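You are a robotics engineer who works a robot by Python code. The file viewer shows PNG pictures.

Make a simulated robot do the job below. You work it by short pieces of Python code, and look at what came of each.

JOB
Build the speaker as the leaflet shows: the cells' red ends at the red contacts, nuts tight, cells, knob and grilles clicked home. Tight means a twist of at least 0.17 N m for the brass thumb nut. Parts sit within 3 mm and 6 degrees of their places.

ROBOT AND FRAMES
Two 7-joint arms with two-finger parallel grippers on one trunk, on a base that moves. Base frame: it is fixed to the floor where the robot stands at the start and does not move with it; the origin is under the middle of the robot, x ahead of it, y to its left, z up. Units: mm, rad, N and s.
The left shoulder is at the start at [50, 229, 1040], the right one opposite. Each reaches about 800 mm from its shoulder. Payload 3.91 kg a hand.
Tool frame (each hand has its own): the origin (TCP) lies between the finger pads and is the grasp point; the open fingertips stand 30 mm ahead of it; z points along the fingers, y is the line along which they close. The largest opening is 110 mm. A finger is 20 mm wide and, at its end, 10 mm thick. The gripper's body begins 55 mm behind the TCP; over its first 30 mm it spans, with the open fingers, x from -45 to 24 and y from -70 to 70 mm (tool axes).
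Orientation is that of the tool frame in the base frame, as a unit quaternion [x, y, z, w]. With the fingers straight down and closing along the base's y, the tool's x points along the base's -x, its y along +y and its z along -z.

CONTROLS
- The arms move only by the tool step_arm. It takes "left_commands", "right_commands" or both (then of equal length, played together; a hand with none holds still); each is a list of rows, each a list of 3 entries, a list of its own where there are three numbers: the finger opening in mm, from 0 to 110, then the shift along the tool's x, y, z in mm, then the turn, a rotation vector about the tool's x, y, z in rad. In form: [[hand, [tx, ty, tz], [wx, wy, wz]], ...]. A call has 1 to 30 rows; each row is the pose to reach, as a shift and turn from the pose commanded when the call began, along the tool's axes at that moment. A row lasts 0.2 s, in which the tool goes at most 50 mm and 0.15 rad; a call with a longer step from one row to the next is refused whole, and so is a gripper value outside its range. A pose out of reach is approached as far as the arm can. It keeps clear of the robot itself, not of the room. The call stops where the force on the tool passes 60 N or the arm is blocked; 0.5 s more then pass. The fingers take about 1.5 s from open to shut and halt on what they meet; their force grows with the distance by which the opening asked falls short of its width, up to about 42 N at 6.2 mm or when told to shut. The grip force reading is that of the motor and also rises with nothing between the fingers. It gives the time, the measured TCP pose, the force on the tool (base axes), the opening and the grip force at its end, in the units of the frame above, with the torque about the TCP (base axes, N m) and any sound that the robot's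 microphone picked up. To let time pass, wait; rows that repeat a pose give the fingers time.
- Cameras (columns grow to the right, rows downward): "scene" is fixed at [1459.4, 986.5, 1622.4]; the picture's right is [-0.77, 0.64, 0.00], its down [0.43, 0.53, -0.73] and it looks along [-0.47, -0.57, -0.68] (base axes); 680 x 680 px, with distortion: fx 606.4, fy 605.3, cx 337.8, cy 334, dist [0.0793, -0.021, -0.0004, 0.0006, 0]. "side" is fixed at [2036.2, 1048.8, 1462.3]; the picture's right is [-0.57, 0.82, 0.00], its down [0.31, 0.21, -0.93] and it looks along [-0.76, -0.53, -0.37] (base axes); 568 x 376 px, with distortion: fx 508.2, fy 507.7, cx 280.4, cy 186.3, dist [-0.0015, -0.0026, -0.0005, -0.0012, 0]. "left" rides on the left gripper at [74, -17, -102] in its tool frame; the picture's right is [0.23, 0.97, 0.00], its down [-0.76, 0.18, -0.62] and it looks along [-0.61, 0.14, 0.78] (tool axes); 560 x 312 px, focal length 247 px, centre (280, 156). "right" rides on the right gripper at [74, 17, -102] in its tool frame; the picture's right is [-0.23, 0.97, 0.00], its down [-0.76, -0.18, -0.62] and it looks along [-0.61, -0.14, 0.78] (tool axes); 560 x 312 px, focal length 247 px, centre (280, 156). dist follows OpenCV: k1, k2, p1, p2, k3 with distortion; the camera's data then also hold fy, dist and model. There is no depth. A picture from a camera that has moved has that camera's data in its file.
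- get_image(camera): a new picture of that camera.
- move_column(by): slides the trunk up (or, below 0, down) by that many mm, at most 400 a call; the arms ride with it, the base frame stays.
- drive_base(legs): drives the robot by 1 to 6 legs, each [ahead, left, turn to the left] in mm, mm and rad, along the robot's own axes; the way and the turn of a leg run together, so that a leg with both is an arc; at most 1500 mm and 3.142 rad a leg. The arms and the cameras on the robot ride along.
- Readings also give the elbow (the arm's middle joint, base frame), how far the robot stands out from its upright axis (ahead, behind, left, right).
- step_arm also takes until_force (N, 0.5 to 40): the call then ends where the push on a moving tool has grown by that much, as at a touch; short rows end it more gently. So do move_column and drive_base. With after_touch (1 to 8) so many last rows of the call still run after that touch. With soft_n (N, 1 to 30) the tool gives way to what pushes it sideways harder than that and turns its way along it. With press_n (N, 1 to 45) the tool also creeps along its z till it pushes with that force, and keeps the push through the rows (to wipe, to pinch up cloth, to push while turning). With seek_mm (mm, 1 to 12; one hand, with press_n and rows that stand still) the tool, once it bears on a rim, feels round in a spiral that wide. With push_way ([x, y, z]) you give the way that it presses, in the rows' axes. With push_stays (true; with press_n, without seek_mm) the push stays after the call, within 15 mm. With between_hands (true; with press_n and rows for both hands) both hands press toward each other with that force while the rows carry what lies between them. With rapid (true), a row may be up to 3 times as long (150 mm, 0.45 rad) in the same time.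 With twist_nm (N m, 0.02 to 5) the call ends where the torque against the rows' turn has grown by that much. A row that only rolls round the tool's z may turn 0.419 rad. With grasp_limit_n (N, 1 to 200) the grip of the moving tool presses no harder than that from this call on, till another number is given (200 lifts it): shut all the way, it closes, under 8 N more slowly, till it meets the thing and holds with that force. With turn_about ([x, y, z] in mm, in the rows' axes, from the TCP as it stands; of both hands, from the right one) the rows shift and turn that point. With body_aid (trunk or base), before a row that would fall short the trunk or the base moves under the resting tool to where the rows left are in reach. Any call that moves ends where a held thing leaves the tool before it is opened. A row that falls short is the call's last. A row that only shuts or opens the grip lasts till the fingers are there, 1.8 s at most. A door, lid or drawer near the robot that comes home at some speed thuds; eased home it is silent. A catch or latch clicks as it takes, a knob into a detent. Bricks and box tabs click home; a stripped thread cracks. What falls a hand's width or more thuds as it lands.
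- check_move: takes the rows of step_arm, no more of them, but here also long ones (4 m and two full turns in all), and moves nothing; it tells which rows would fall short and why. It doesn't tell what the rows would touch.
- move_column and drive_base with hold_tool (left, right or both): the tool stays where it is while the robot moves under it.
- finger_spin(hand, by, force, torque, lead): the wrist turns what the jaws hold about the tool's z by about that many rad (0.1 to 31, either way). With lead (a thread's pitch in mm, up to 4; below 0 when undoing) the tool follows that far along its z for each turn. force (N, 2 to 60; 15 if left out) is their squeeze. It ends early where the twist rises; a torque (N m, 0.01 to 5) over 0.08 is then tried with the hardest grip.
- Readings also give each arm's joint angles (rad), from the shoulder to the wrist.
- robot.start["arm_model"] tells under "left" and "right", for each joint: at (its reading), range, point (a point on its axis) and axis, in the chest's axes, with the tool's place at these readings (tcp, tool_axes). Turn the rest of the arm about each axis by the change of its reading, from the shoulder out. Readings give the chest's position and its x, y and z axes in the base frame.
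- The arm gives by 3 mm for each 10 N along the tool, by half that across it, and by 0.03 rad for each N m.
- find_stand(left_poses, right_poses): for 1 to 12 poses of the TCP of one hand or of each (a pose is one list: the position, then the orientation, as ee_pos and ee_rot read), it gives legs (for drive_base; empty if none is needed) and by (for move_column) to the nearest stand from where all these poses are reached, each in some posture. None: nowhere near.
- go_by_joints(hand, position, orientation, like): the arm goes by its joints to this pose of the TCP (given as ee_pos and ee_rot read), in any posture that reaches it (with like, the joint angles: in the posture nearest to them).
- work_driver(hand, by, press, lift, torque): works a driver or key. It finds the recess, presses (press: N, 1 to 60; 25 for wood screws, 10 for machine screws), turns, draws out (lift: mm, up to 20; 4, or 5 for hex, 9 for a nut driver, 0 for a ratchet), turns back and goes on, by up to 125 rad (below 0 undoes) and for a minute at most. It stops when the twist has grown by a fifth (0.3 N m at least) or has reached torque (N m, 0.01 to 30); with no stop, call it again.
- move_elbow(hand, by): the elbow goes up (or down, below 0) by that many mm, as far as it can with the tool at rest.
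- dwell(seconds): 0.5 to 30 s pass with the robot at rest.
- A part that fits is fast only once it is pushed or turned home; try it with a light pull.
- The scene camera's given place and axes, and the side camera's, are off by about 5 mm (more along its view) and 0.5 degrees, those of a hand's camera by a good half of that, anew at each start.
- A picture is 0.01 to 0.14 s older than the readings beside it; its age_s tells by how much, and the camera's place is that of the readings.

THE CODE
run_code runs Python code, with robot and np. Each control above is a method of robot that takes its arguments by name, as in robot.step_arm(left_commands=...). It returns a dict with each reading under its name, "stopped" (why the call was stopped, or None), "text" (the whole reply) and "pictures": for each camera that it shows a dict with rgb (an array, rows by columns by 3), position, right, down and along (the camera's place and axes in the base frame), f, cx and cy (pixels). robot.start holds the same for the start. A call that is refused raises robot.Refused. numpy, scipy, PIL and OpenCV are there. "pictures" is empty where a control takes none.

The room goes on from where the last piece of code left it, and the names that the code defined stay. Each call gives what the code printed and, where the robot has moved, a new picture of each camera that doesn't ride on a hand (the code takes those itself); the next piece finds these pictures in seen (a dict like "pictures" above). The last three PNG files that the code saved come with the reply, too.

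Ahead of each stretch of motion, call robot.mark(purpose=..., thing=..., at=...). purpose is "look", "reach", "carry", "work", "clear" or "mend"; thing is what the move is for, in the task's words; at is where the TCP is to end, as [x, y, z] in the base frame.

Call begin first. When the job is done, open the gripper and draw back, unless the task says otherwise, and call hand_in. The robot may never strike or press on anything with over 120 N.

Request:
begin()

```text
The code runs in /workdir/runs/start0.
time_s: 0.0
left_ee_pos: [357.0, 466.2, 1048.6]
left_ee_rot: [-0.001, 1.0, 0.0, -0.001]
left_force: [-0.3, 0.1, 0.0]
left_ft_torque: [0.01, 0.0, 0.01]
left_opening: 109.8
left_grip_force: 0.0
left_joint angles: [0.009, 1.993, 0.255, 1.684, 2.03, -1.763, 0.213]
left_elbow: [68.1, 509.0, 1170.1]
right_ee_pos: [414.0, 41.1, 1093.0]
right_ee_rot: [0.0, 1.0, 0.0, -0.001]
right_force: [-0.6, 0.6, 0.5]
right_ft_torque: [-0.02, -0.03, -0.03]
right_opening: 110.0
right_grip_force: 0.1
right_joint angles: [1.913, 0.028, -1.211, 1.272, -1.325, 2.007, -1.777]
right_elbow: [339.5, -219.5, 1152.6]
trunk travel left (down, up): [-260.0, 243.0]
robot x, y, heading: [2.6, -0.8, 0.003]
stands out: [459.0, 295.0, 575.0, 295.0]
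chest position: [-0.1, -0.3, 1040.2]
chest axes: [[1.0, 0.0, 0.0], [0.0, 1.0, 0.0], [0.0, 0.0, 1.0]]
at 0 s; pictures: scene, side
```

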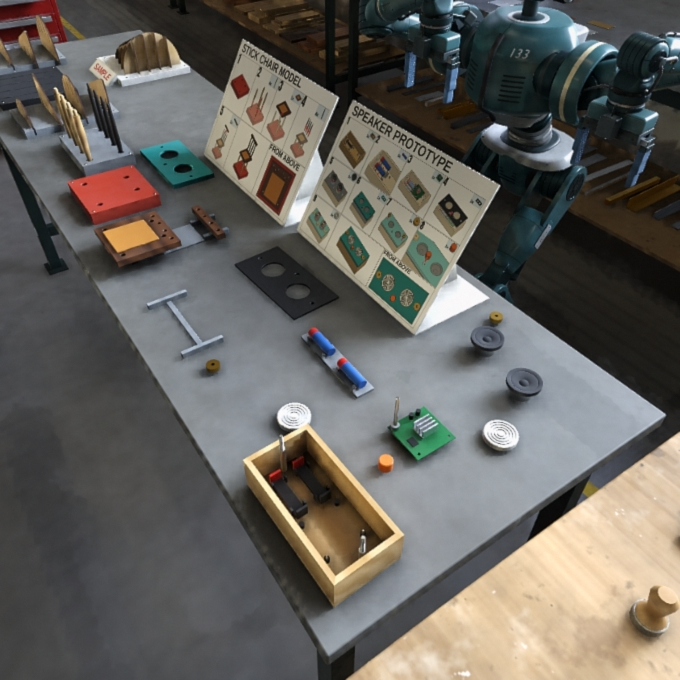

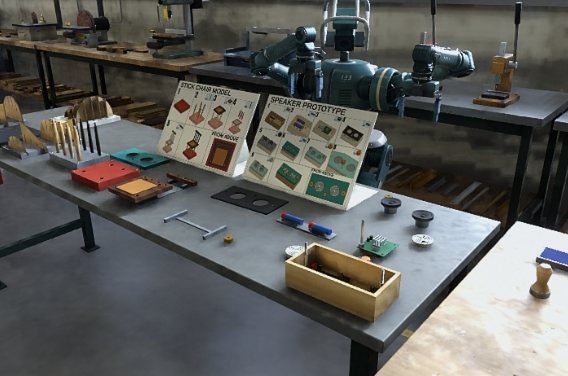

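```python
import numpy as np, cv2
from PIL import Image
print(robot.start.keys())
print(robot.start['arm_model'])
p=robot.get_image(camera='scene')
print(p.keys()); 
sc=p['pictures']['scene']; print({k:v for k,v in sc.items() if k!='rgb'})
def crop(rgb,x0,y0,x1,y1,s,name):
    im=Image.fromarray(rgb).crop((x0,y0,x1,y1)).resize((int((x1-x0)*s),int((y1-y0)*s)),Image.LANCZOS); im.save(name)
crop(sc['rgb'],290,90,510,340,5,'a.png')
for h in ['left','right']:
    q=robot.get_image(camera=h)['pictures'][h]
    Image.fromarray(q['rgb']).resize((1120,624),Image.LANCZOS).save(h+'.png')
    print({k:v for k,v in q.items() if k!='rgb'})
```

```text
dict_keys(['stopped', 'text', 'time_s', 'left_ee_pos', 'left_ee_rot', 'left_force', 'left_ft_torque', 'left_opening', 'left_grip_force', 'left_joint angles', 'left_elbow', 'right_ee_pos', 'right_ee_rot', 'right_force', 'right_ft_torque', 'right_opening', 'right_grip_force', 'right_joint angles', 'right_elbow', 'trunk travel left (down, up)', 'robot x, y, heading', 'stands out', 'chest position', 'chest axes', 'pictures', 'arm_model'])
{'left': {'at': [0.00908, 1.99317, 0.25517, 1.68494, 2.02964, -1.76226, 0.21328], 'range': [[-1.15192, 2.96706], [-0.40143, 2.56563], [-2.56563, 2.56563], [0.03491, 2.51327], [-2.86234, 2.86234], [-2.00713, 2.00713], [-3.00197, 3.00197]], 'point': [[50.0, 164.6, 0.0], [50.0, 229.0, 0.0], [49.7, 313.8, 38.1], [68.2, 509.7, 131.9], [162.4, 507.7, 158.9], [358.2, 465.6, 197.8], [358.2, 465.6, 142.8]], 'axis': [[0.0, -1.0, 0.0], [1.0, 0.0, 0.0091], [0.0037, -0.9121, -0.4099], [0.2604, 0.3967, -0.8802], [-0.9596, 0.2067, -0.1908], [-0.2106, -0.9776, 0.0003], [-0.0004, 0.0004, 1.0]], 'slides': [False, False, False, False, False, False, False], 'tcp': [358.2, 465.5, 7.8], 'tool_axes': [[-1.0, -0.0011, -0.0004], [-0.0011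, 1.0, -0.0004], [0.0004, -0.0004, -1.0]]}, 'right': {'at': [1.91358, 0.02723, -1.21161, 1.27322, -1.32436, 2.00748, -1.77744], 'range': [[-1.15192, 2.96706], [-0.40143, 2.56563], [-2.56563, 2.56563], [0.03491, 2.51327], [-2.86234, 2.86234], [-2.00713, 2.00713], [-3.00197, 3.00197]], 'point': [[50.0, -164.6, 0.0], [50.0, -229.0, 0.0], [137.6, -231.5, 31.2], [340.0, -218.7, 110.9], [376.4, -139.6, 156.0], [414.4, 41.3, 242.3], [414.4, 41.3, 187.3]], 'axis': [[0.0, -1.0, 0.0], [0.3361, 0.0, -0.9418], [0.9415, -0.0273, 0.336], [-0.3237, -0.3513, 0.8785], [0.1861, 0.8867, 0.4232], [-0.9786, 0.2057, -0.0007], [0.0007, 0.0002, -1.0]], 'slides': [False, False, False, False, False, False, False], 'tcp': [414.5, 41.3, 52.3], 'tool_axes': [[-1.0, 0.0005, -0.0007], [0.0005, 1.0, 0.0002], [0.0007, 0.0002, -1.0]]}}
dict_keys(['stopped', 'text', 'taken', 'pictures'])
{'position': array([1459.4,  986.5, 1622.4]), 'right': array([-0.7721,  0.6355,  0.    ]), 'down': array([ 0.4322,  0.5252, -0.7331]), 'along': array([-0.4658, -0.566 , -0.6802]), 'f': 606.4, 'cx': 337.8, 'cy': 334.0, 'fy': 605.3, 'dist': array([ 0.0793, -0.021 , -0.0004,  0.0006,  0.    ]), 'model': 'radial', 'age_s': 0.06}
{'position': array([ 285.7,  447.5, 1151.3]), 'right': array([-2.279e-01,  9.737e-01,  3.000e-04]), 'down': array([0.7607, 0.1778, 0.6242]), 'along': array([ 0.6077,  0.1425, -0.7812]), 'f': 246.7, 'cx': 280.0, 'cy': 156.0, 'age_s': 0.046}
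{'position': array([ 342.3,   58.9, 1195.9]), 'right': array([0.2276, 0.9737, 0.001 ]), 'down': array([ 0.7601, -0.1784,  0.6248]), 'along': array([ 0.6087, -0.1415, -0.7808]), 'f': 246.7, 'cx': 280.0, 'cy': 156.0, 'age_s': 0.035}
at 0 s; pictures: a.png, left.png, right.png
```

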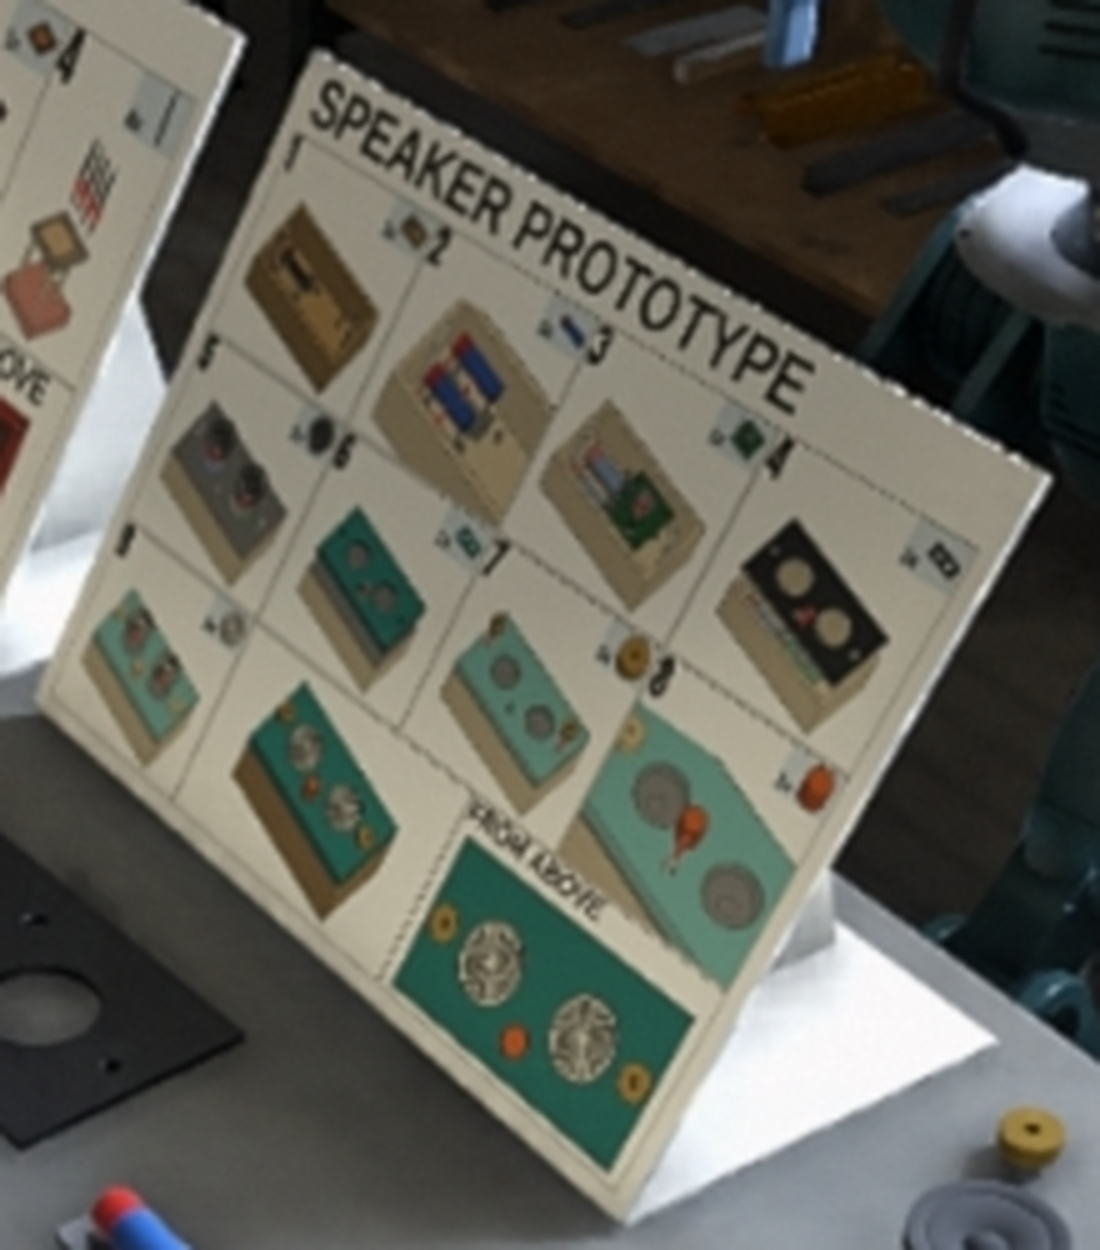

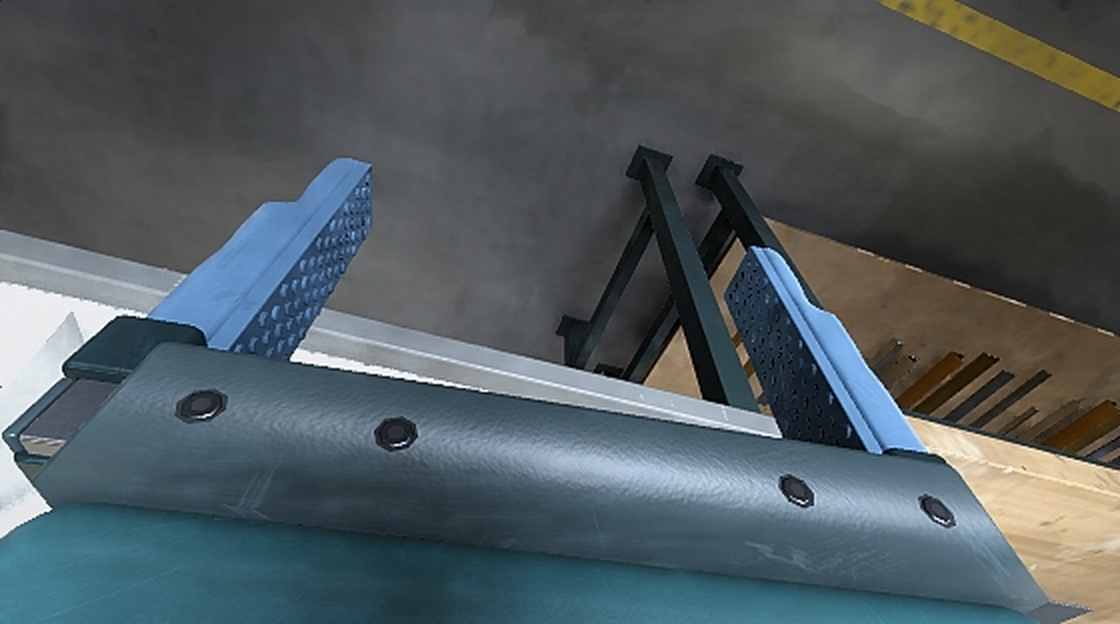

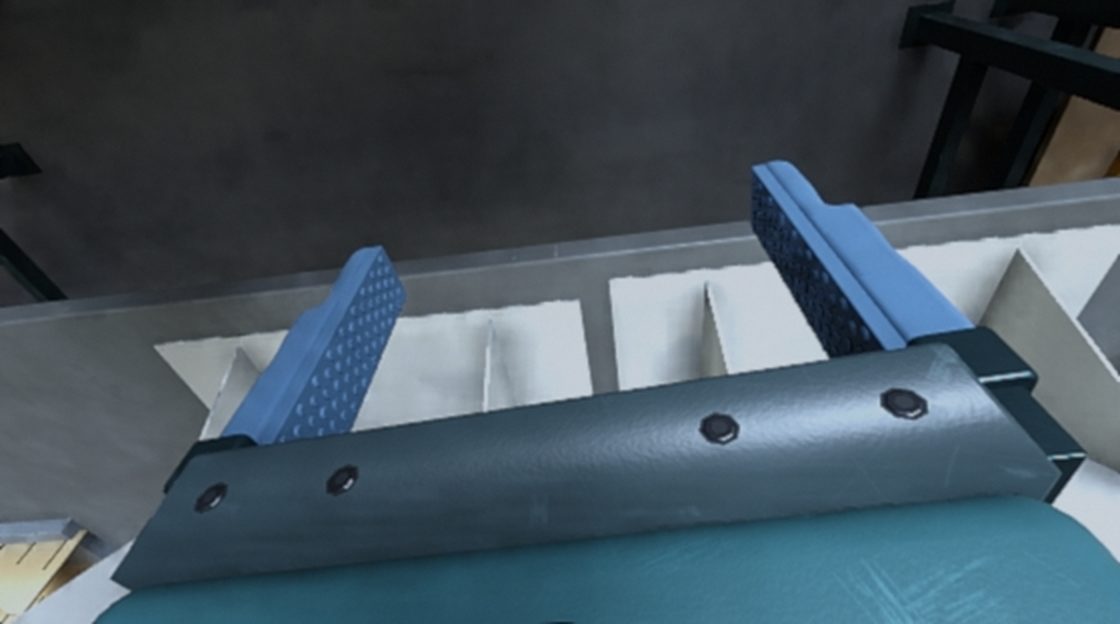

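```python
def avg(cam,n=8):
    ps=[robot.get_image(camera=cam)['pictures'][cam] for i in range(n)]
    d=dict(ps[0]); d['rgb']=np.clip(np.mean([q['rgb'].astype(float) for q in ps],0),0,255).round().astype(np.uint8); return d
SC=avg('scene'); SD=avg('side')
print({k:v for k,v in SD.items() if k!='rgb'})
crop(SC['rgb'],220,290,580,620,3.3,'a.png')
crop(SD['rgb'],0,0,568,376,2.4,'b.png')
crop(SC['rgb'],0,0,680,680,1.8,'c.png')
```

```text
{'position': array([2036.2, 1048.8, 1462.3]), 'right': array([-0.5696,  0.8219,  0.    ]), 'down': array([ 0.308 ,  0.2134, -0.9271]), 'along': array([-0.762 , -0.5281, -0.3747]), 'f': 508.2, 'cx': 280.4, 'cy': 186.3, 'fy': 507.7, 'dist': array([-0.0015, -0.0026, -0.0005, -0.0012,  0.    ]), 'model': 'radial', 'age_s': 0.084}
at 0 s; pictures: a.png, b.png, c.png
```

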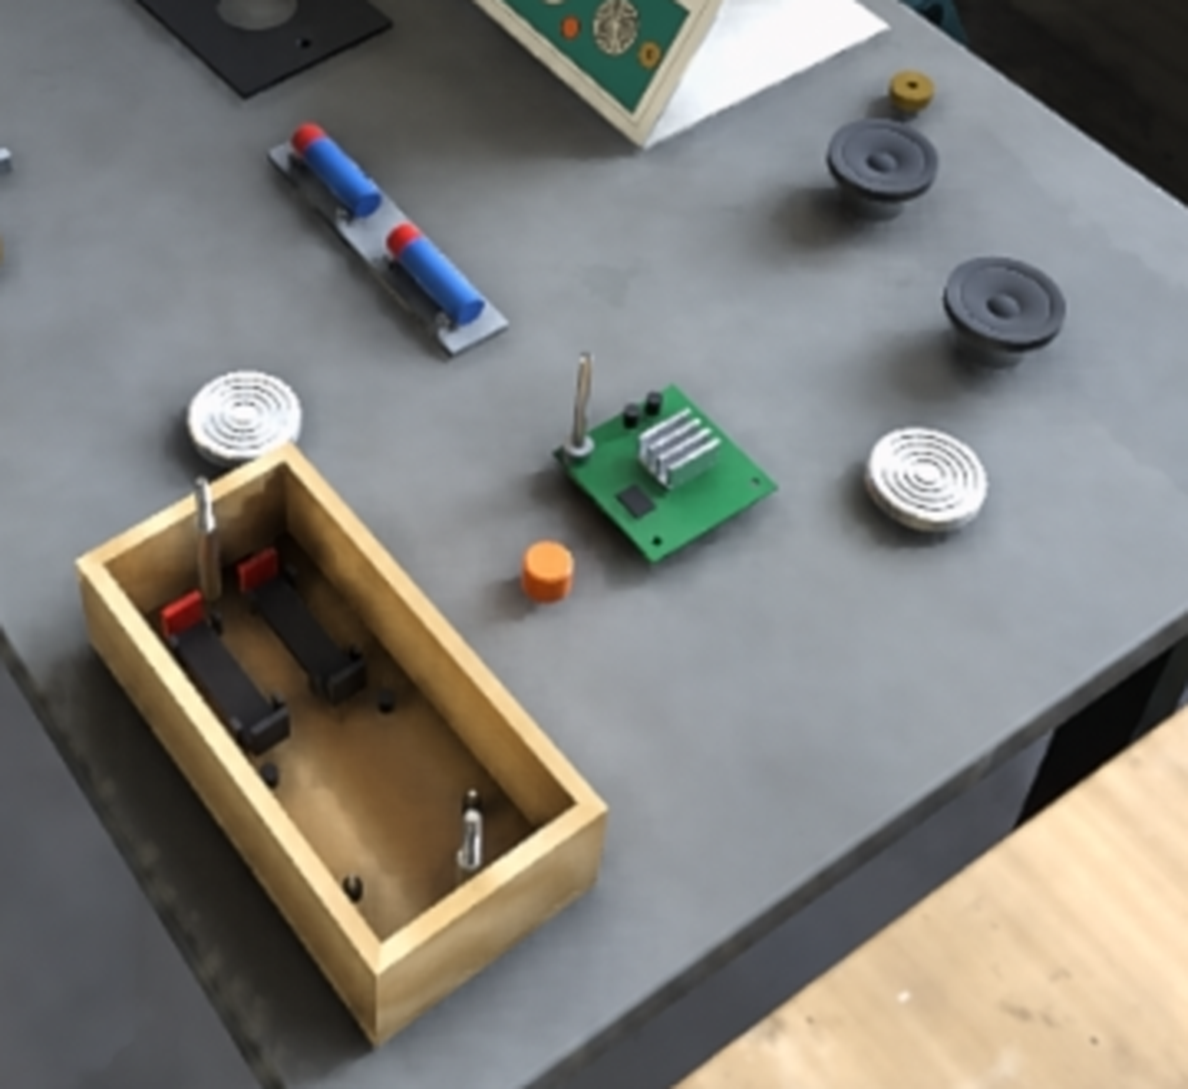

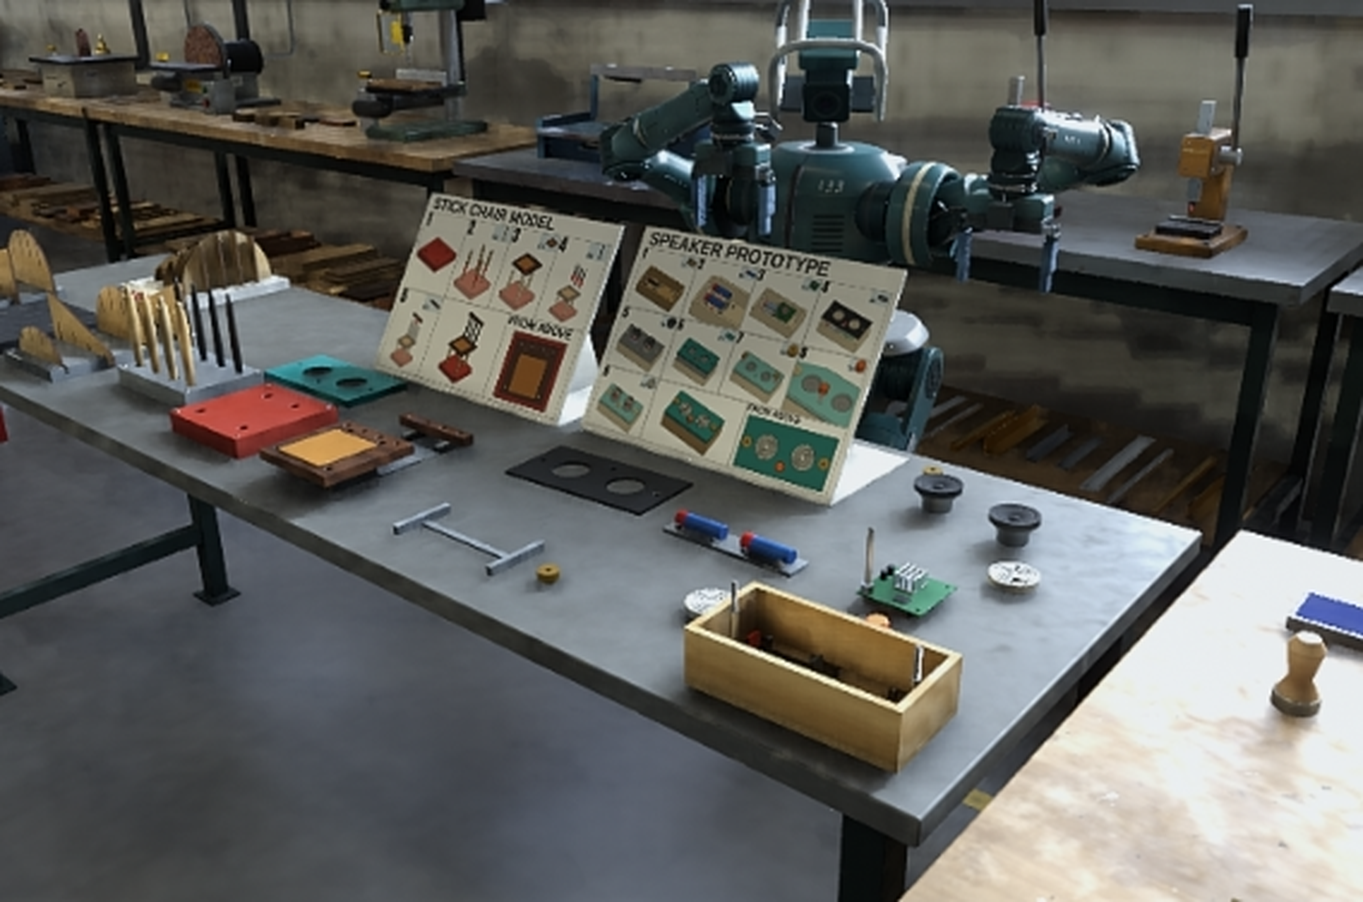

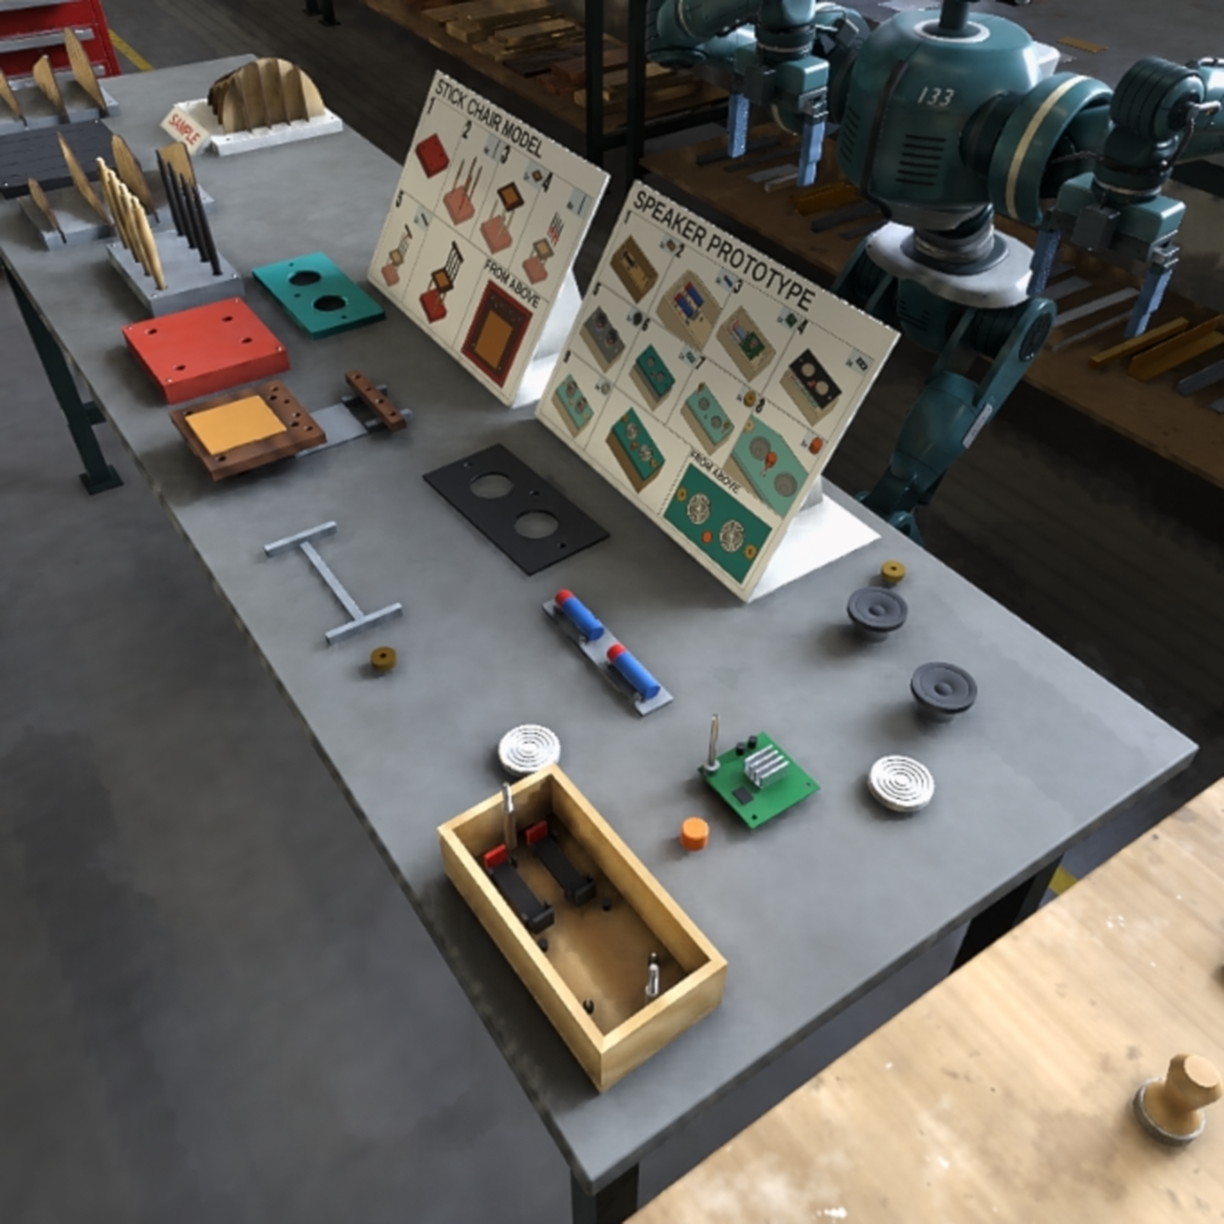

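```python
def Kmat(c): return np.array([[c['f'],0,c['cx']],[0,c.get('fy',c['f']),c['cy']],[0,0,1.]])
def Rcam(c):
    R=np.array([c['right'],c['down'],c['along']],float)
    u,s,vt=np.linalg.svd(R); return u@vt
def ray(c,u,v):
    d=c.get('dist',None)
    p=cv2.undistortPoints(np.array([[[u,v]]],float),Kmat(c),None if d is None else np.array(d,float))[0,0]
    r=Rcam(c).T@np.array([p[0],p[1],1.]); return np.array(c['position'],float),r/np.linalg.norm(r)
def proj(c,P):
    P=np.atleast_2d(np.array(P,float)); Q=(P-np.array(c['position']))@Rcam(c).T
    x=Q[:,0]/Q[:,2]; y=Q[:,1]/Q[:,2]
    d=c.get('dist',None)
    if d is not None:
        r2=x*x+y*y; k=1+d[0]*r2+d[1]*r2*r2+d[4]*r2**3
        x,y=x*k+2*d[2]*x*y+d[3]*(r2+2*x*x), y*k+d[2]*(r2+2*y*y)+2*d[3]*x*y
    return np.stack([c['f']*x+c['cx'],c.get('fy',c['f'])*y+c['cy']],1)
def onz(c,u,v,z):
    o,r=ray(c,u,v); return o+r*(z-o[2])/r[2]
def tri(obs):
    A=np.zeros((3,3));b=np.zeros(3);rs=[]
    for c,u,v in obs:
        o,r=ray(c,u,v); M=np.eye(3)-np.outer(r,r); A+=M;b+=M@o;rs.append((o,M))
    P=np.linalg.solve(A,b); return P.round(1),[round(float(np.linalg.norm(M@(P-o))),1) for o,M in rs]
np.set_printoptions(suppress=True,precision=2,linewidth=160)
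prs={'tab near':((593,1182),(920,822)),'tab far':((1197,746),(1200,533)),
'plate a':((530,574),(639,515)),'plate b':((609,535),(693,485)),'plate c':((424,477),(505,472)),
'leaf':((748,601),(828,505)),'leaftopR':((898,331),(906,269)),'leaftopL':((637,181),(648,226)),'leafbotL':((535,414),(582,428)),'box near top':((604,1050),(902,711)),'box near bot':((603,1091),(896,772)),
'box l top':((438,826),(685,626)),'box r top':((727,962),(962,655)),'box far top':((554,764),(751,581)),'nut':((384,655),(548,570)),'nut2':((893,569),(933,470))}
for k,(a,b) in prs.items():
    print(k,*tri([(SC,a[0]/1.8-.5,a[1]/1.8-.5),(SD,b[0]/2.4-.5,b[1]/2.4-.5)]))
```

```text
tab near [1289.2  764.3  832.9] [1.3, 1.3]
tab far [631.3 822.3 836.7] [1.3, 1.3]
plate a [958.2 246.3 834.6] [3.7, 3.7]
plate b [852.2 253.4 838.2] [4.3, 4.3]
plate c [952.2  24.1 835.5] [3.7, 3.7]
leaf [805.7 425.3 835.3] [1.2, 1.2]
leaftopR [ 656.9  440.1 1104.1] [1.5, 1.5]
leaftopL [ 616.3   16.5 1102.1] [3.0, 3.0]
leafbotL [770.    5.1 837.5] [6.1, 6.1]
box near top [1246.5  724.1  896.6] [1.4, 1.4]
box near bot [1248.1  724.3  837.9] [1.1, 1.1]
box l top [1234.7  502.6  897.3] [2.8, 2.8]
box r top [1138.3  730.8  896.6] [1.4, 1.4]
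box far top [1125.   508.1  895.4] [0.7, 0.7]
nut [1149.5  264.9  847.7] [3.7, 3.7]
nut2 [664.7 500.  851.5] [2.2, 2.2]
at 0 s; pictures: none, as the robot has not moved
```

```python
def topmap(c,x0,x1,y0,y1,z,s,grid=100,name=None):
    # picture: up = +x, left = +y
    H=int((x1-x0)*s);W=int((y1-y0)*s)
    X,Y=np.meshgrid(x1-(np.arange(H)+.5)/s,y1-(np.arange(W)+.5)/s,indexing='ij')
    P=np.stack([X.ravel(),Y.ravel(),np.full(X.size,float(z))],1)
    uv=proj(c,P); Q=(P-np.array(c['position']))@Rcam(c).T
    bad=(Q[:,2]<1)|(np.hypot(Q[:,0],Q[:,1])/np.maximum(Q[:,2],1e-6)>1.5); uv[bad]=-10
    im=cv2.remap(c['rgb'],uv[:,0].reshape(H,W).astype(np.float32),uv[:,1].reshape(H,W).astype(np.float32),cv2.INTER_CUBIC)
    if grid:
        ov=im.copy()
        for x in np.arange(np.ceil(x0/grid)*grid,x1,grid):
            r=int((x1-x)*s); cv2.line(ov,(0,r),(W,r),(255,255,0),1)
        for y in np.arange(np.ceil(y0/grid)*grid,y1,grid):
            cc=int((y1-y)*s); cv2.line(ov,(cc,0),(cc,H),(255,255,0),1)
        im=cv2.addWeighted(im,.7,ov,.3,0)
        for x in np.arange(np.ceil(x0/grid)*grid,x1,grid):
            r=int((x1-x)*s); cv2.putText(im,'%d'%x,(2,r-2),0,.4,(255,255,0),1)
        for y in np.arange(np.ceil(y0/grid)*grid,y1,grid):
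            cc=int((y1-y)*s); cv2.putText(im,'%d'%y,(cc+2,12),0,.4,(255,255,0),1)
    if name: Image.fromarray(im).save(name)
    return im
topmap(SC,300,1500,-1700,1200,836,.5,100,'a.png');
topmap(SD,-2000,2000,-3500,2000,836,.25,500,'b.png');
src=np.float32([[637,181],[898,331],[748,601],[535,414]])/1.8-.5
M=cv2.getPerspectiveTransform(src,np.float32([[20,20],[1500,20],[1500,1090],[20,1090]]))
Image.fromarray(cv2.warpPerspective(SC['rgb'],M,(1520,1110),flags=cv2.INTER_LANCZOS4)).save('c.png')
```

```text
at 0 s; pictures: a.png, b.png, c.png
```

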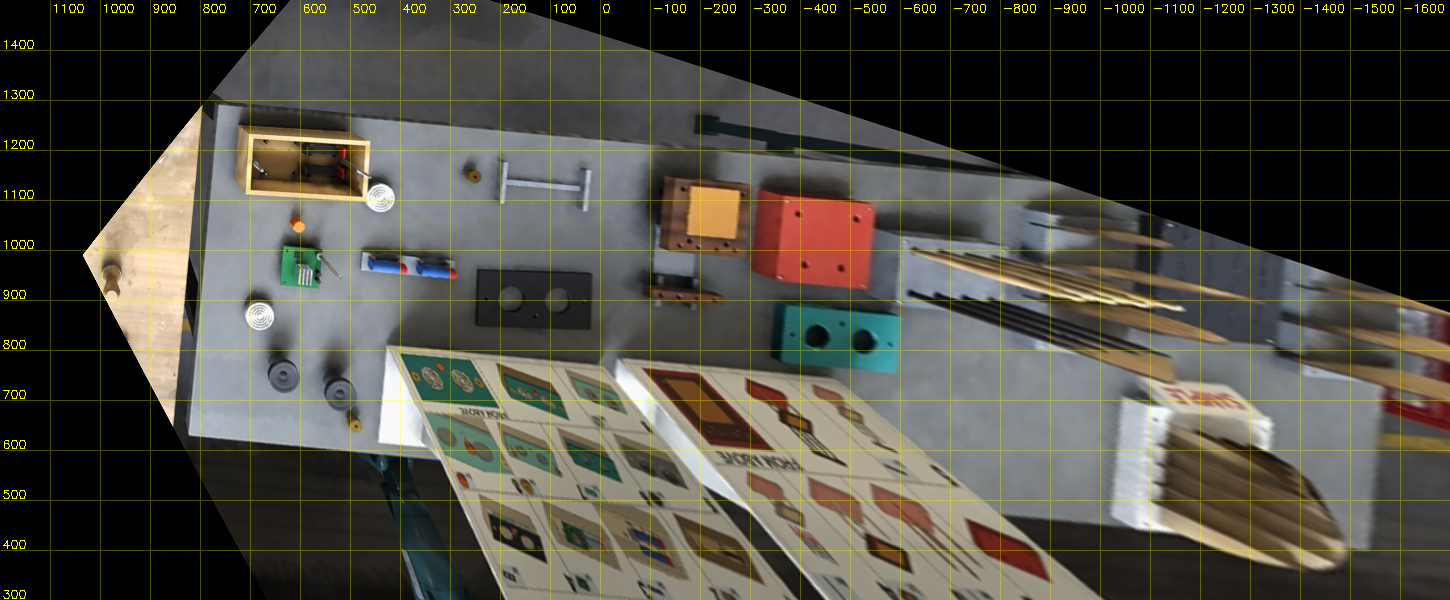

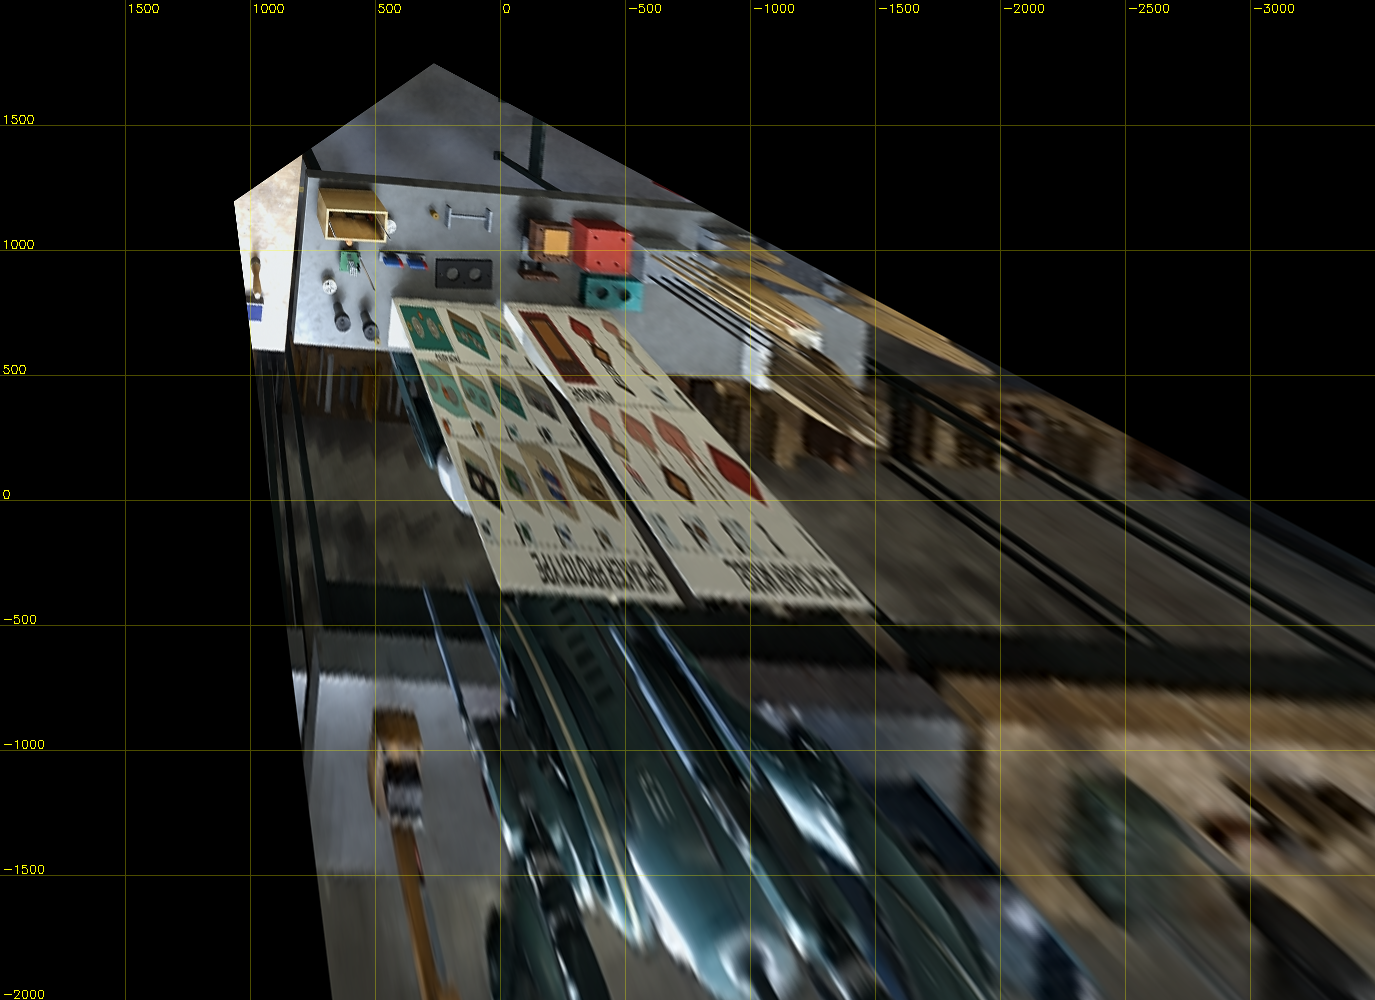

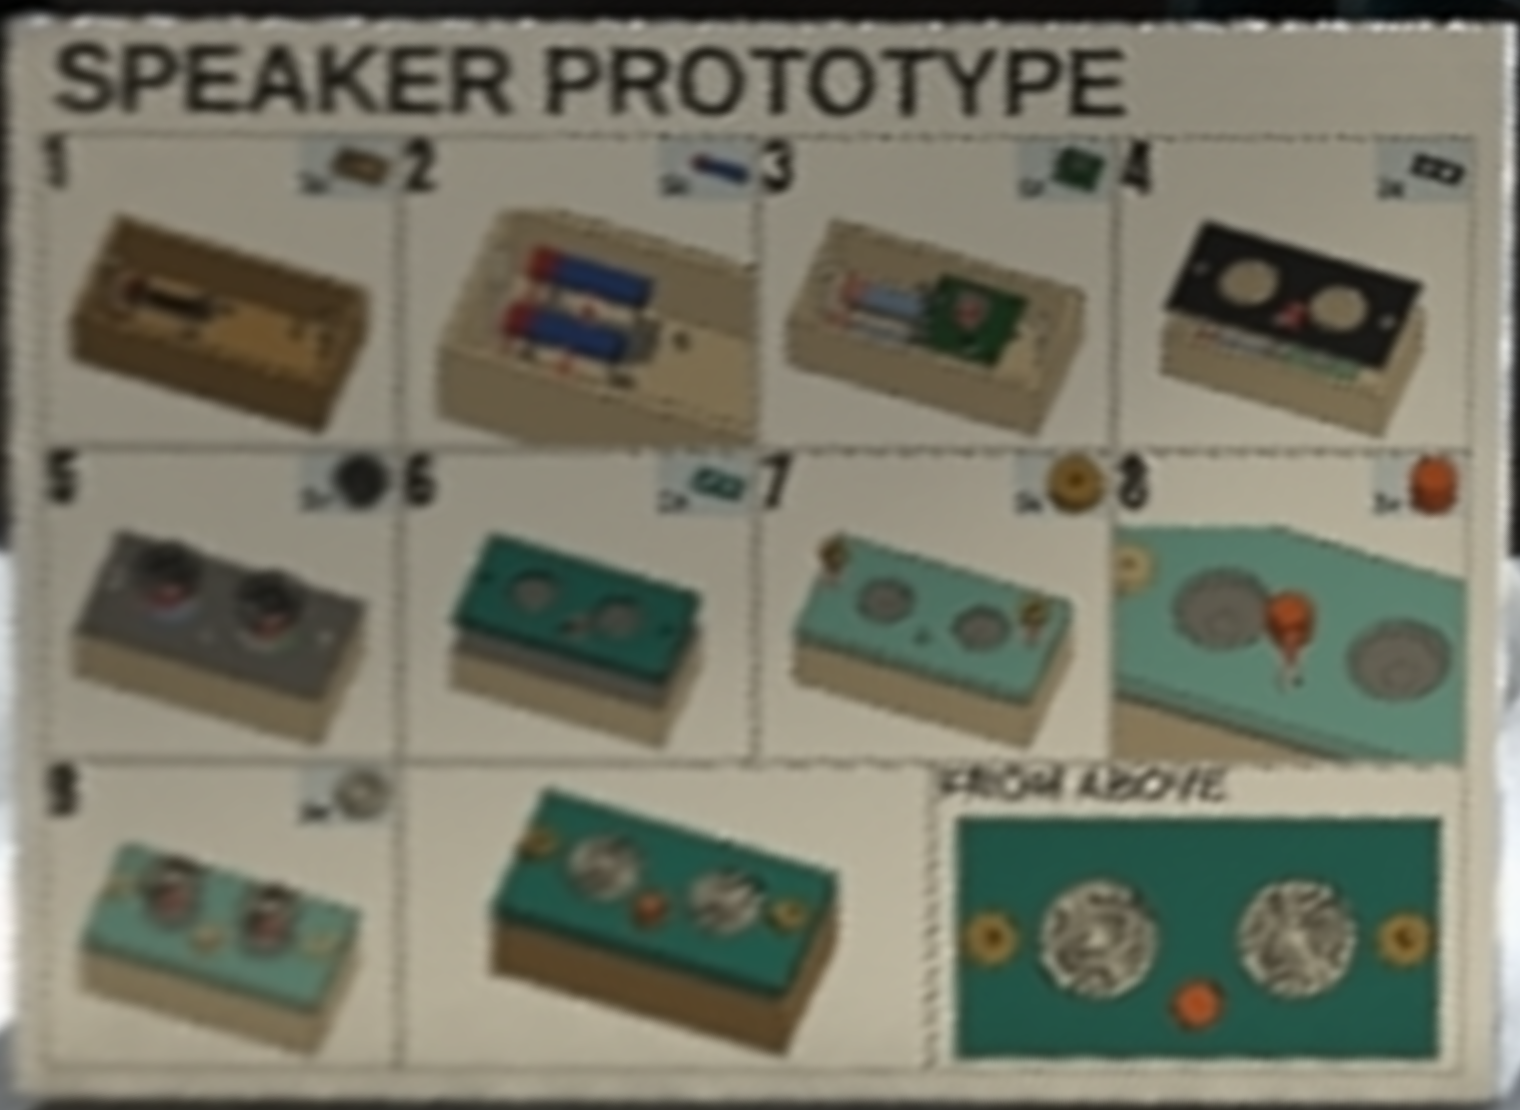

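```python
def gam(im,g=.6): return (255*(im/255.)**g).astype(np.uint8)
a=topmap(SC,-2500,2000,-5000,1200,0,.2,500)
b=topmap(SD,-2500,2000,-5000,1200,0,.2,500)
Image.fromarray(gam(np.vstack([a,b]))).save('a.png')
crop(gam(SC['rgb']),0,0,340,200,4,'b.png')
crop(gam(SD['rgb']),0,0,220,320,4,'c.png')
```

```text
at 0 s; pictures: a.png, b.png, c.png
```

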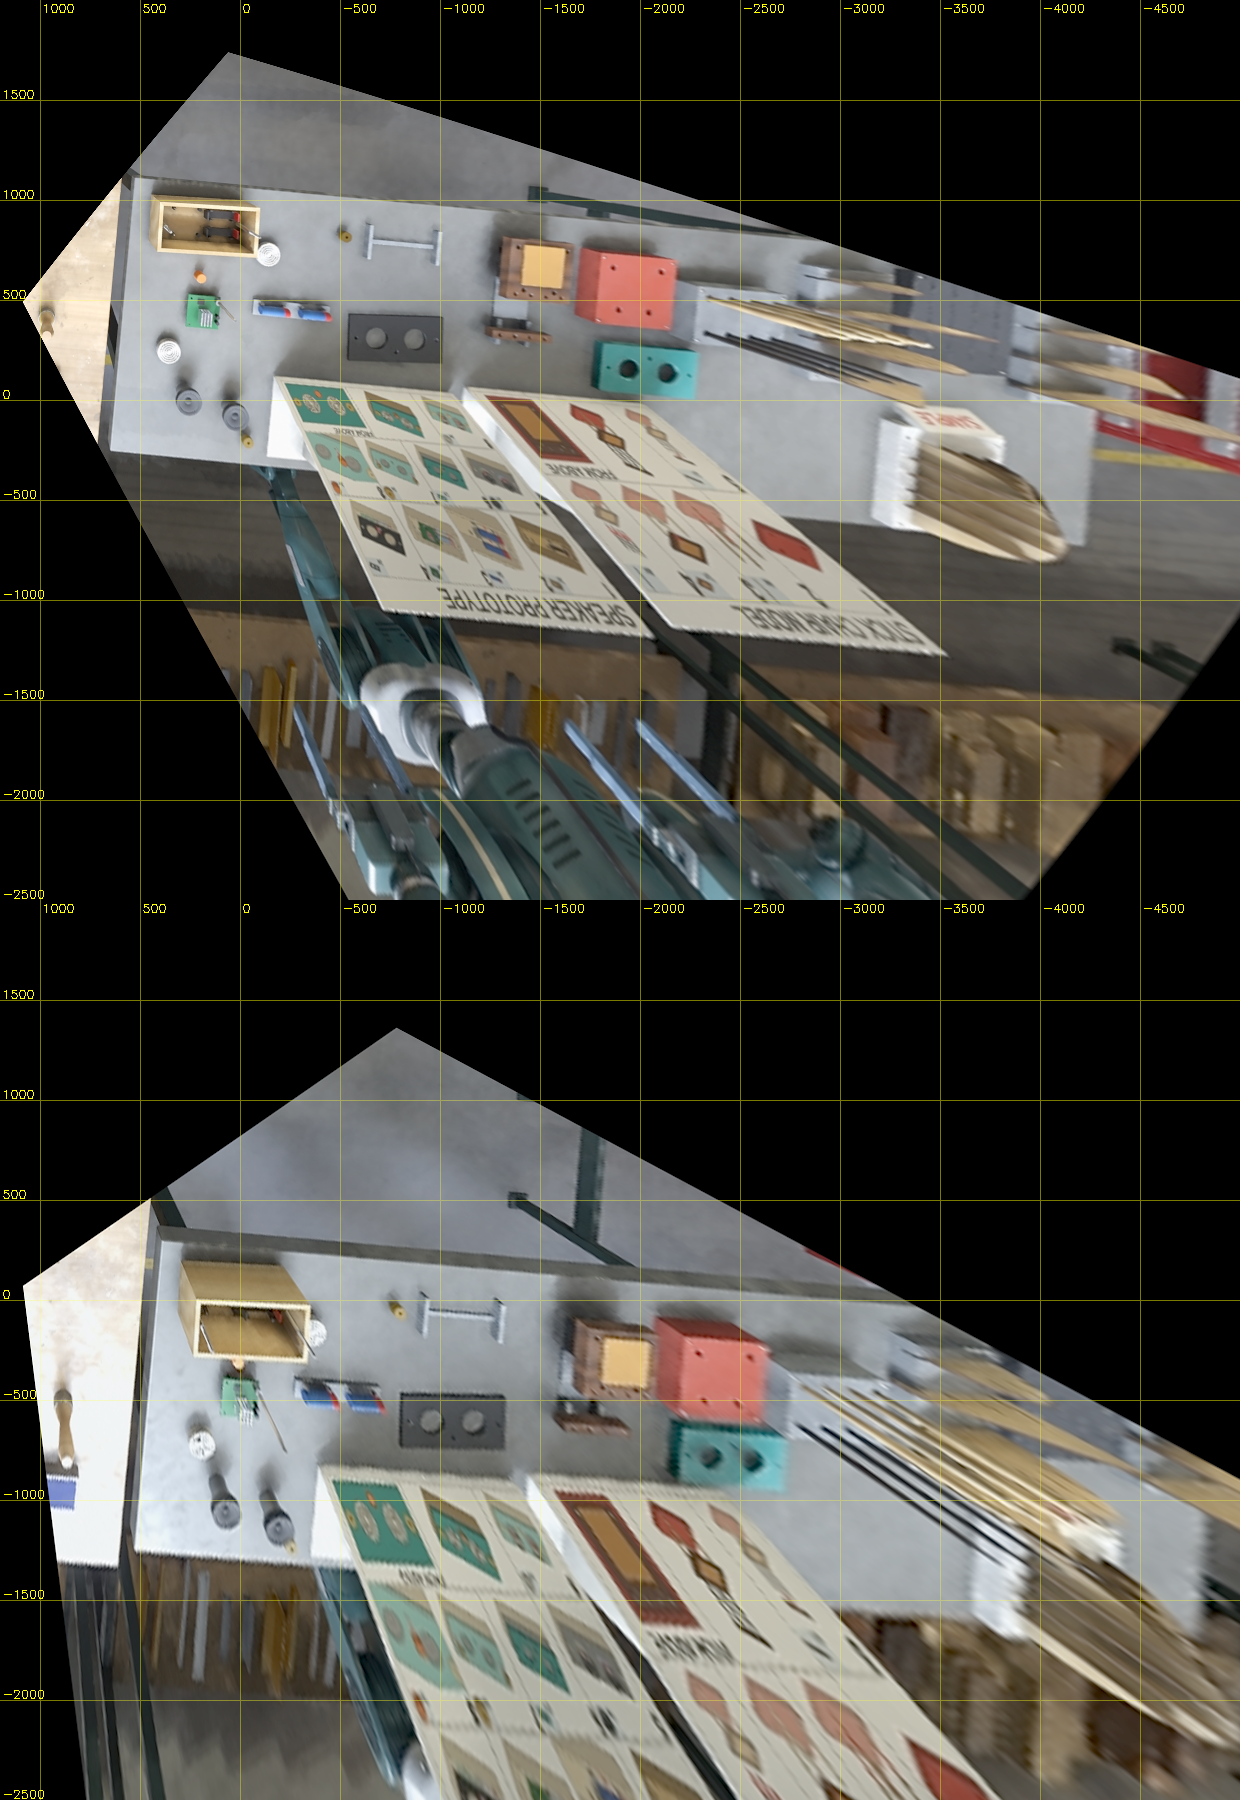

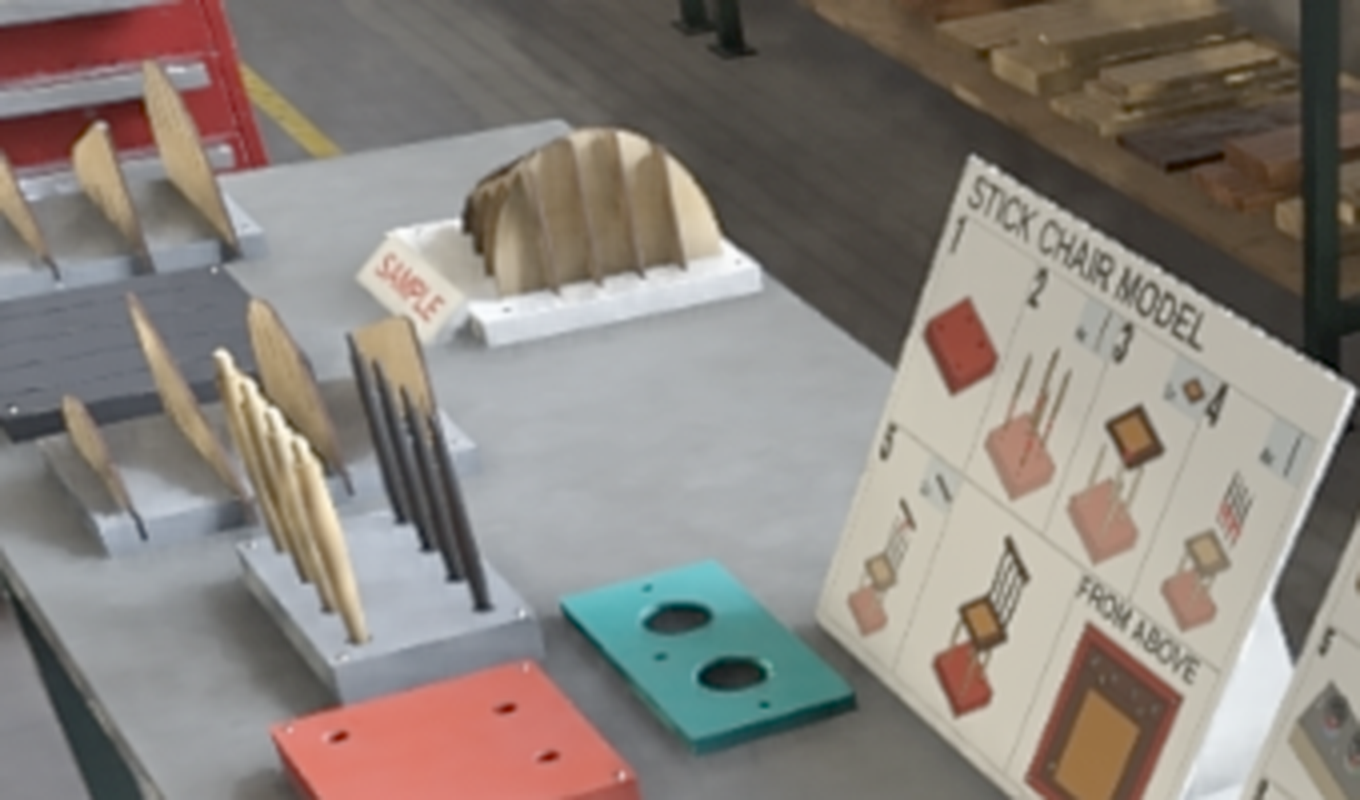

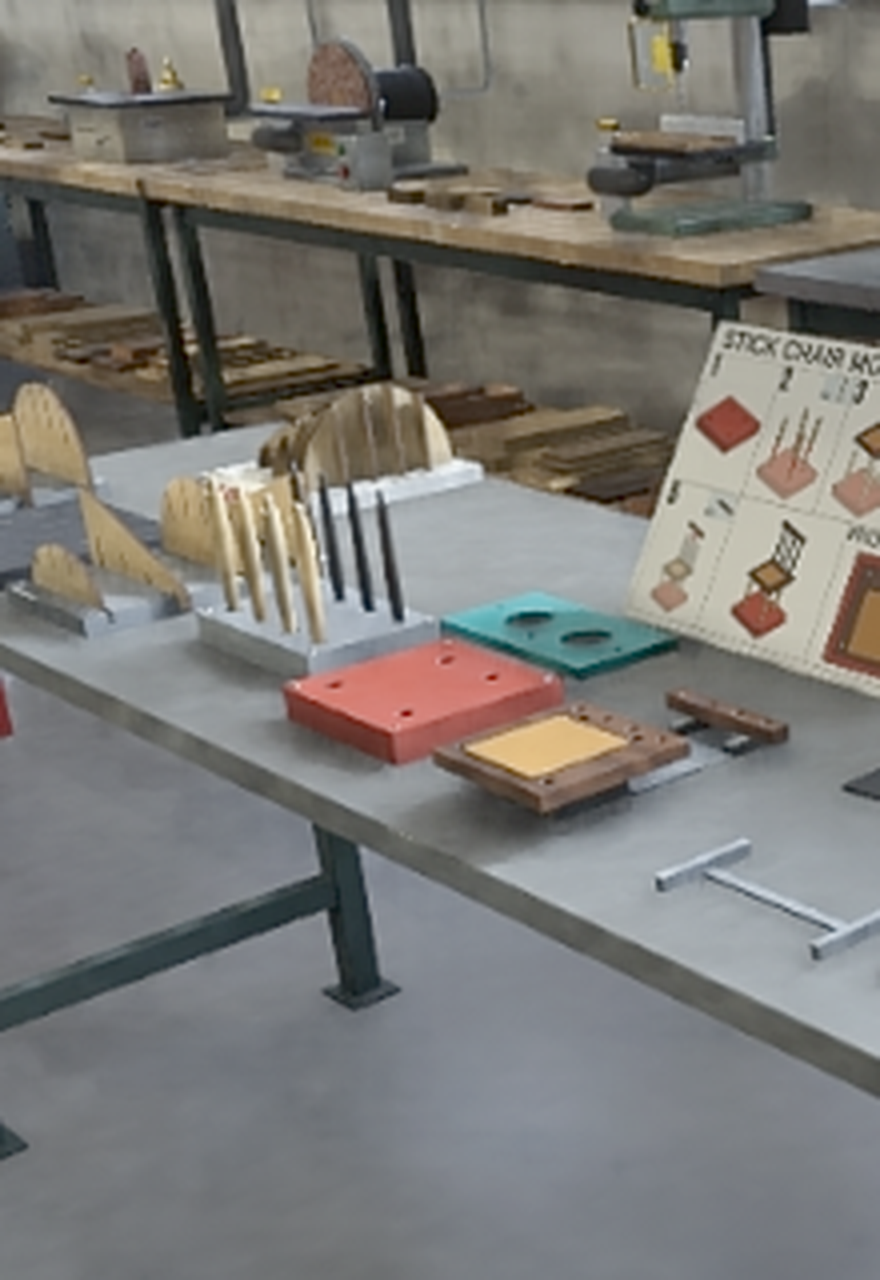

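```python
def hint(o1,r1,o2,r2):
    t=np.linalg.solve(np.array([r1[:2],-r2[:2]]).T,o2[:2]-o1[:2]); return o1+t[0]*r1,o2+t[1]*r2
print(hint(*ray(SC,268/4,165/4),*ray(SD,12/4,735/4)))
print(hint(*ray(SC,222/4,0/4),*ray(SD,5/4,680/4)))
print('table far corner',tri([(SC,565/4,120/4),(SD,270/4,422/4)]),onz(SC,565/4,120/4,836))
print('bench leg',onz(SC,735/4,52/4,0),onz(SC,695/4,28/4,0))
print('bench leg2',hint(*ray(SC,1325/4,200/4),*ray(SD,728/4,305/4)))
print('bench leg2b',hint(*ray(SC,728/4,20/4),*ray(SD,215/4,420/4)))
for z in [850,900,950]:
    print(z,[onz(SD,u/2.4,v/2.4,z) for u,v in [(1300,287),(455,163),(432,160),(85,108)]])
print('table legs',onz(SD,362/4,992/4,0),onz(SC,100/1.8,482/1.8,0))
print('wood', onz(SD,1240/2.4,530/2.4,836), onz(SD,900/2.4,900/2.4,836),onz(SC,625/1.8,1222/1.8,836),onz(SC,1222/1.8,768/1.8,836))
```

```text
(array([  391.15, -2499.85,   547.54]), array([  391.15, -2499.85,   118.  ]))
(array([  394.85, -2473.35,   739.74]), array([  394.85, -2473.35,   229.31]))
table far corner (array([  357.4, -1612.4,   801.3]), [7.0, 7.0]) [  397.86 -1523.9    836.  ]
bench leg [-1227.75 -4387.05     0.  ] [-1242.92 -4590.69     0.  ]
bench leg2 (array([ -930.1 , -1978.38,   379.29]), array([ -930.1 , -1978.38,   744.47]))
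bench leg2b (array([-1199.35, -4337.95,    76.18]), array([-1199.35, -4337.95,   148.22]))
850 [array([-618.43,  727.62,  850.  ]), array([ -788.88, -1747.13,   850.  ]), array([ -790.87, -1850.38,   850.  ]), array([ -964.94, -4095.93,   850.  ])]
900 [array([-401.66,  753.84,  900.  ]), array([ -558.19, -1518.82,   900.  ]), array([ -560.01, -1613.63,   900.  ]), array([ -719.87, -3675.81,   900.  ])]
950 [array([-184.88,  780.07,  950.  ]), array([ -327.49, -1290.51,   950.  ]), array([ -329.15, -1376.89,   950.  ]), array([ -474.8, -3255.7,   950. ])]
table legs [  500.24 -1378.37     0.  ] [ 1031.64 -1478.72     0.  ]
wood [597.11 862.08 836.  ] [1380.43  791.83  836.  ] [1288.63  796.08  836.  ] [637.88 848.62 836.  ]
at 0 s; pictures: none, as the robot has not moved
```

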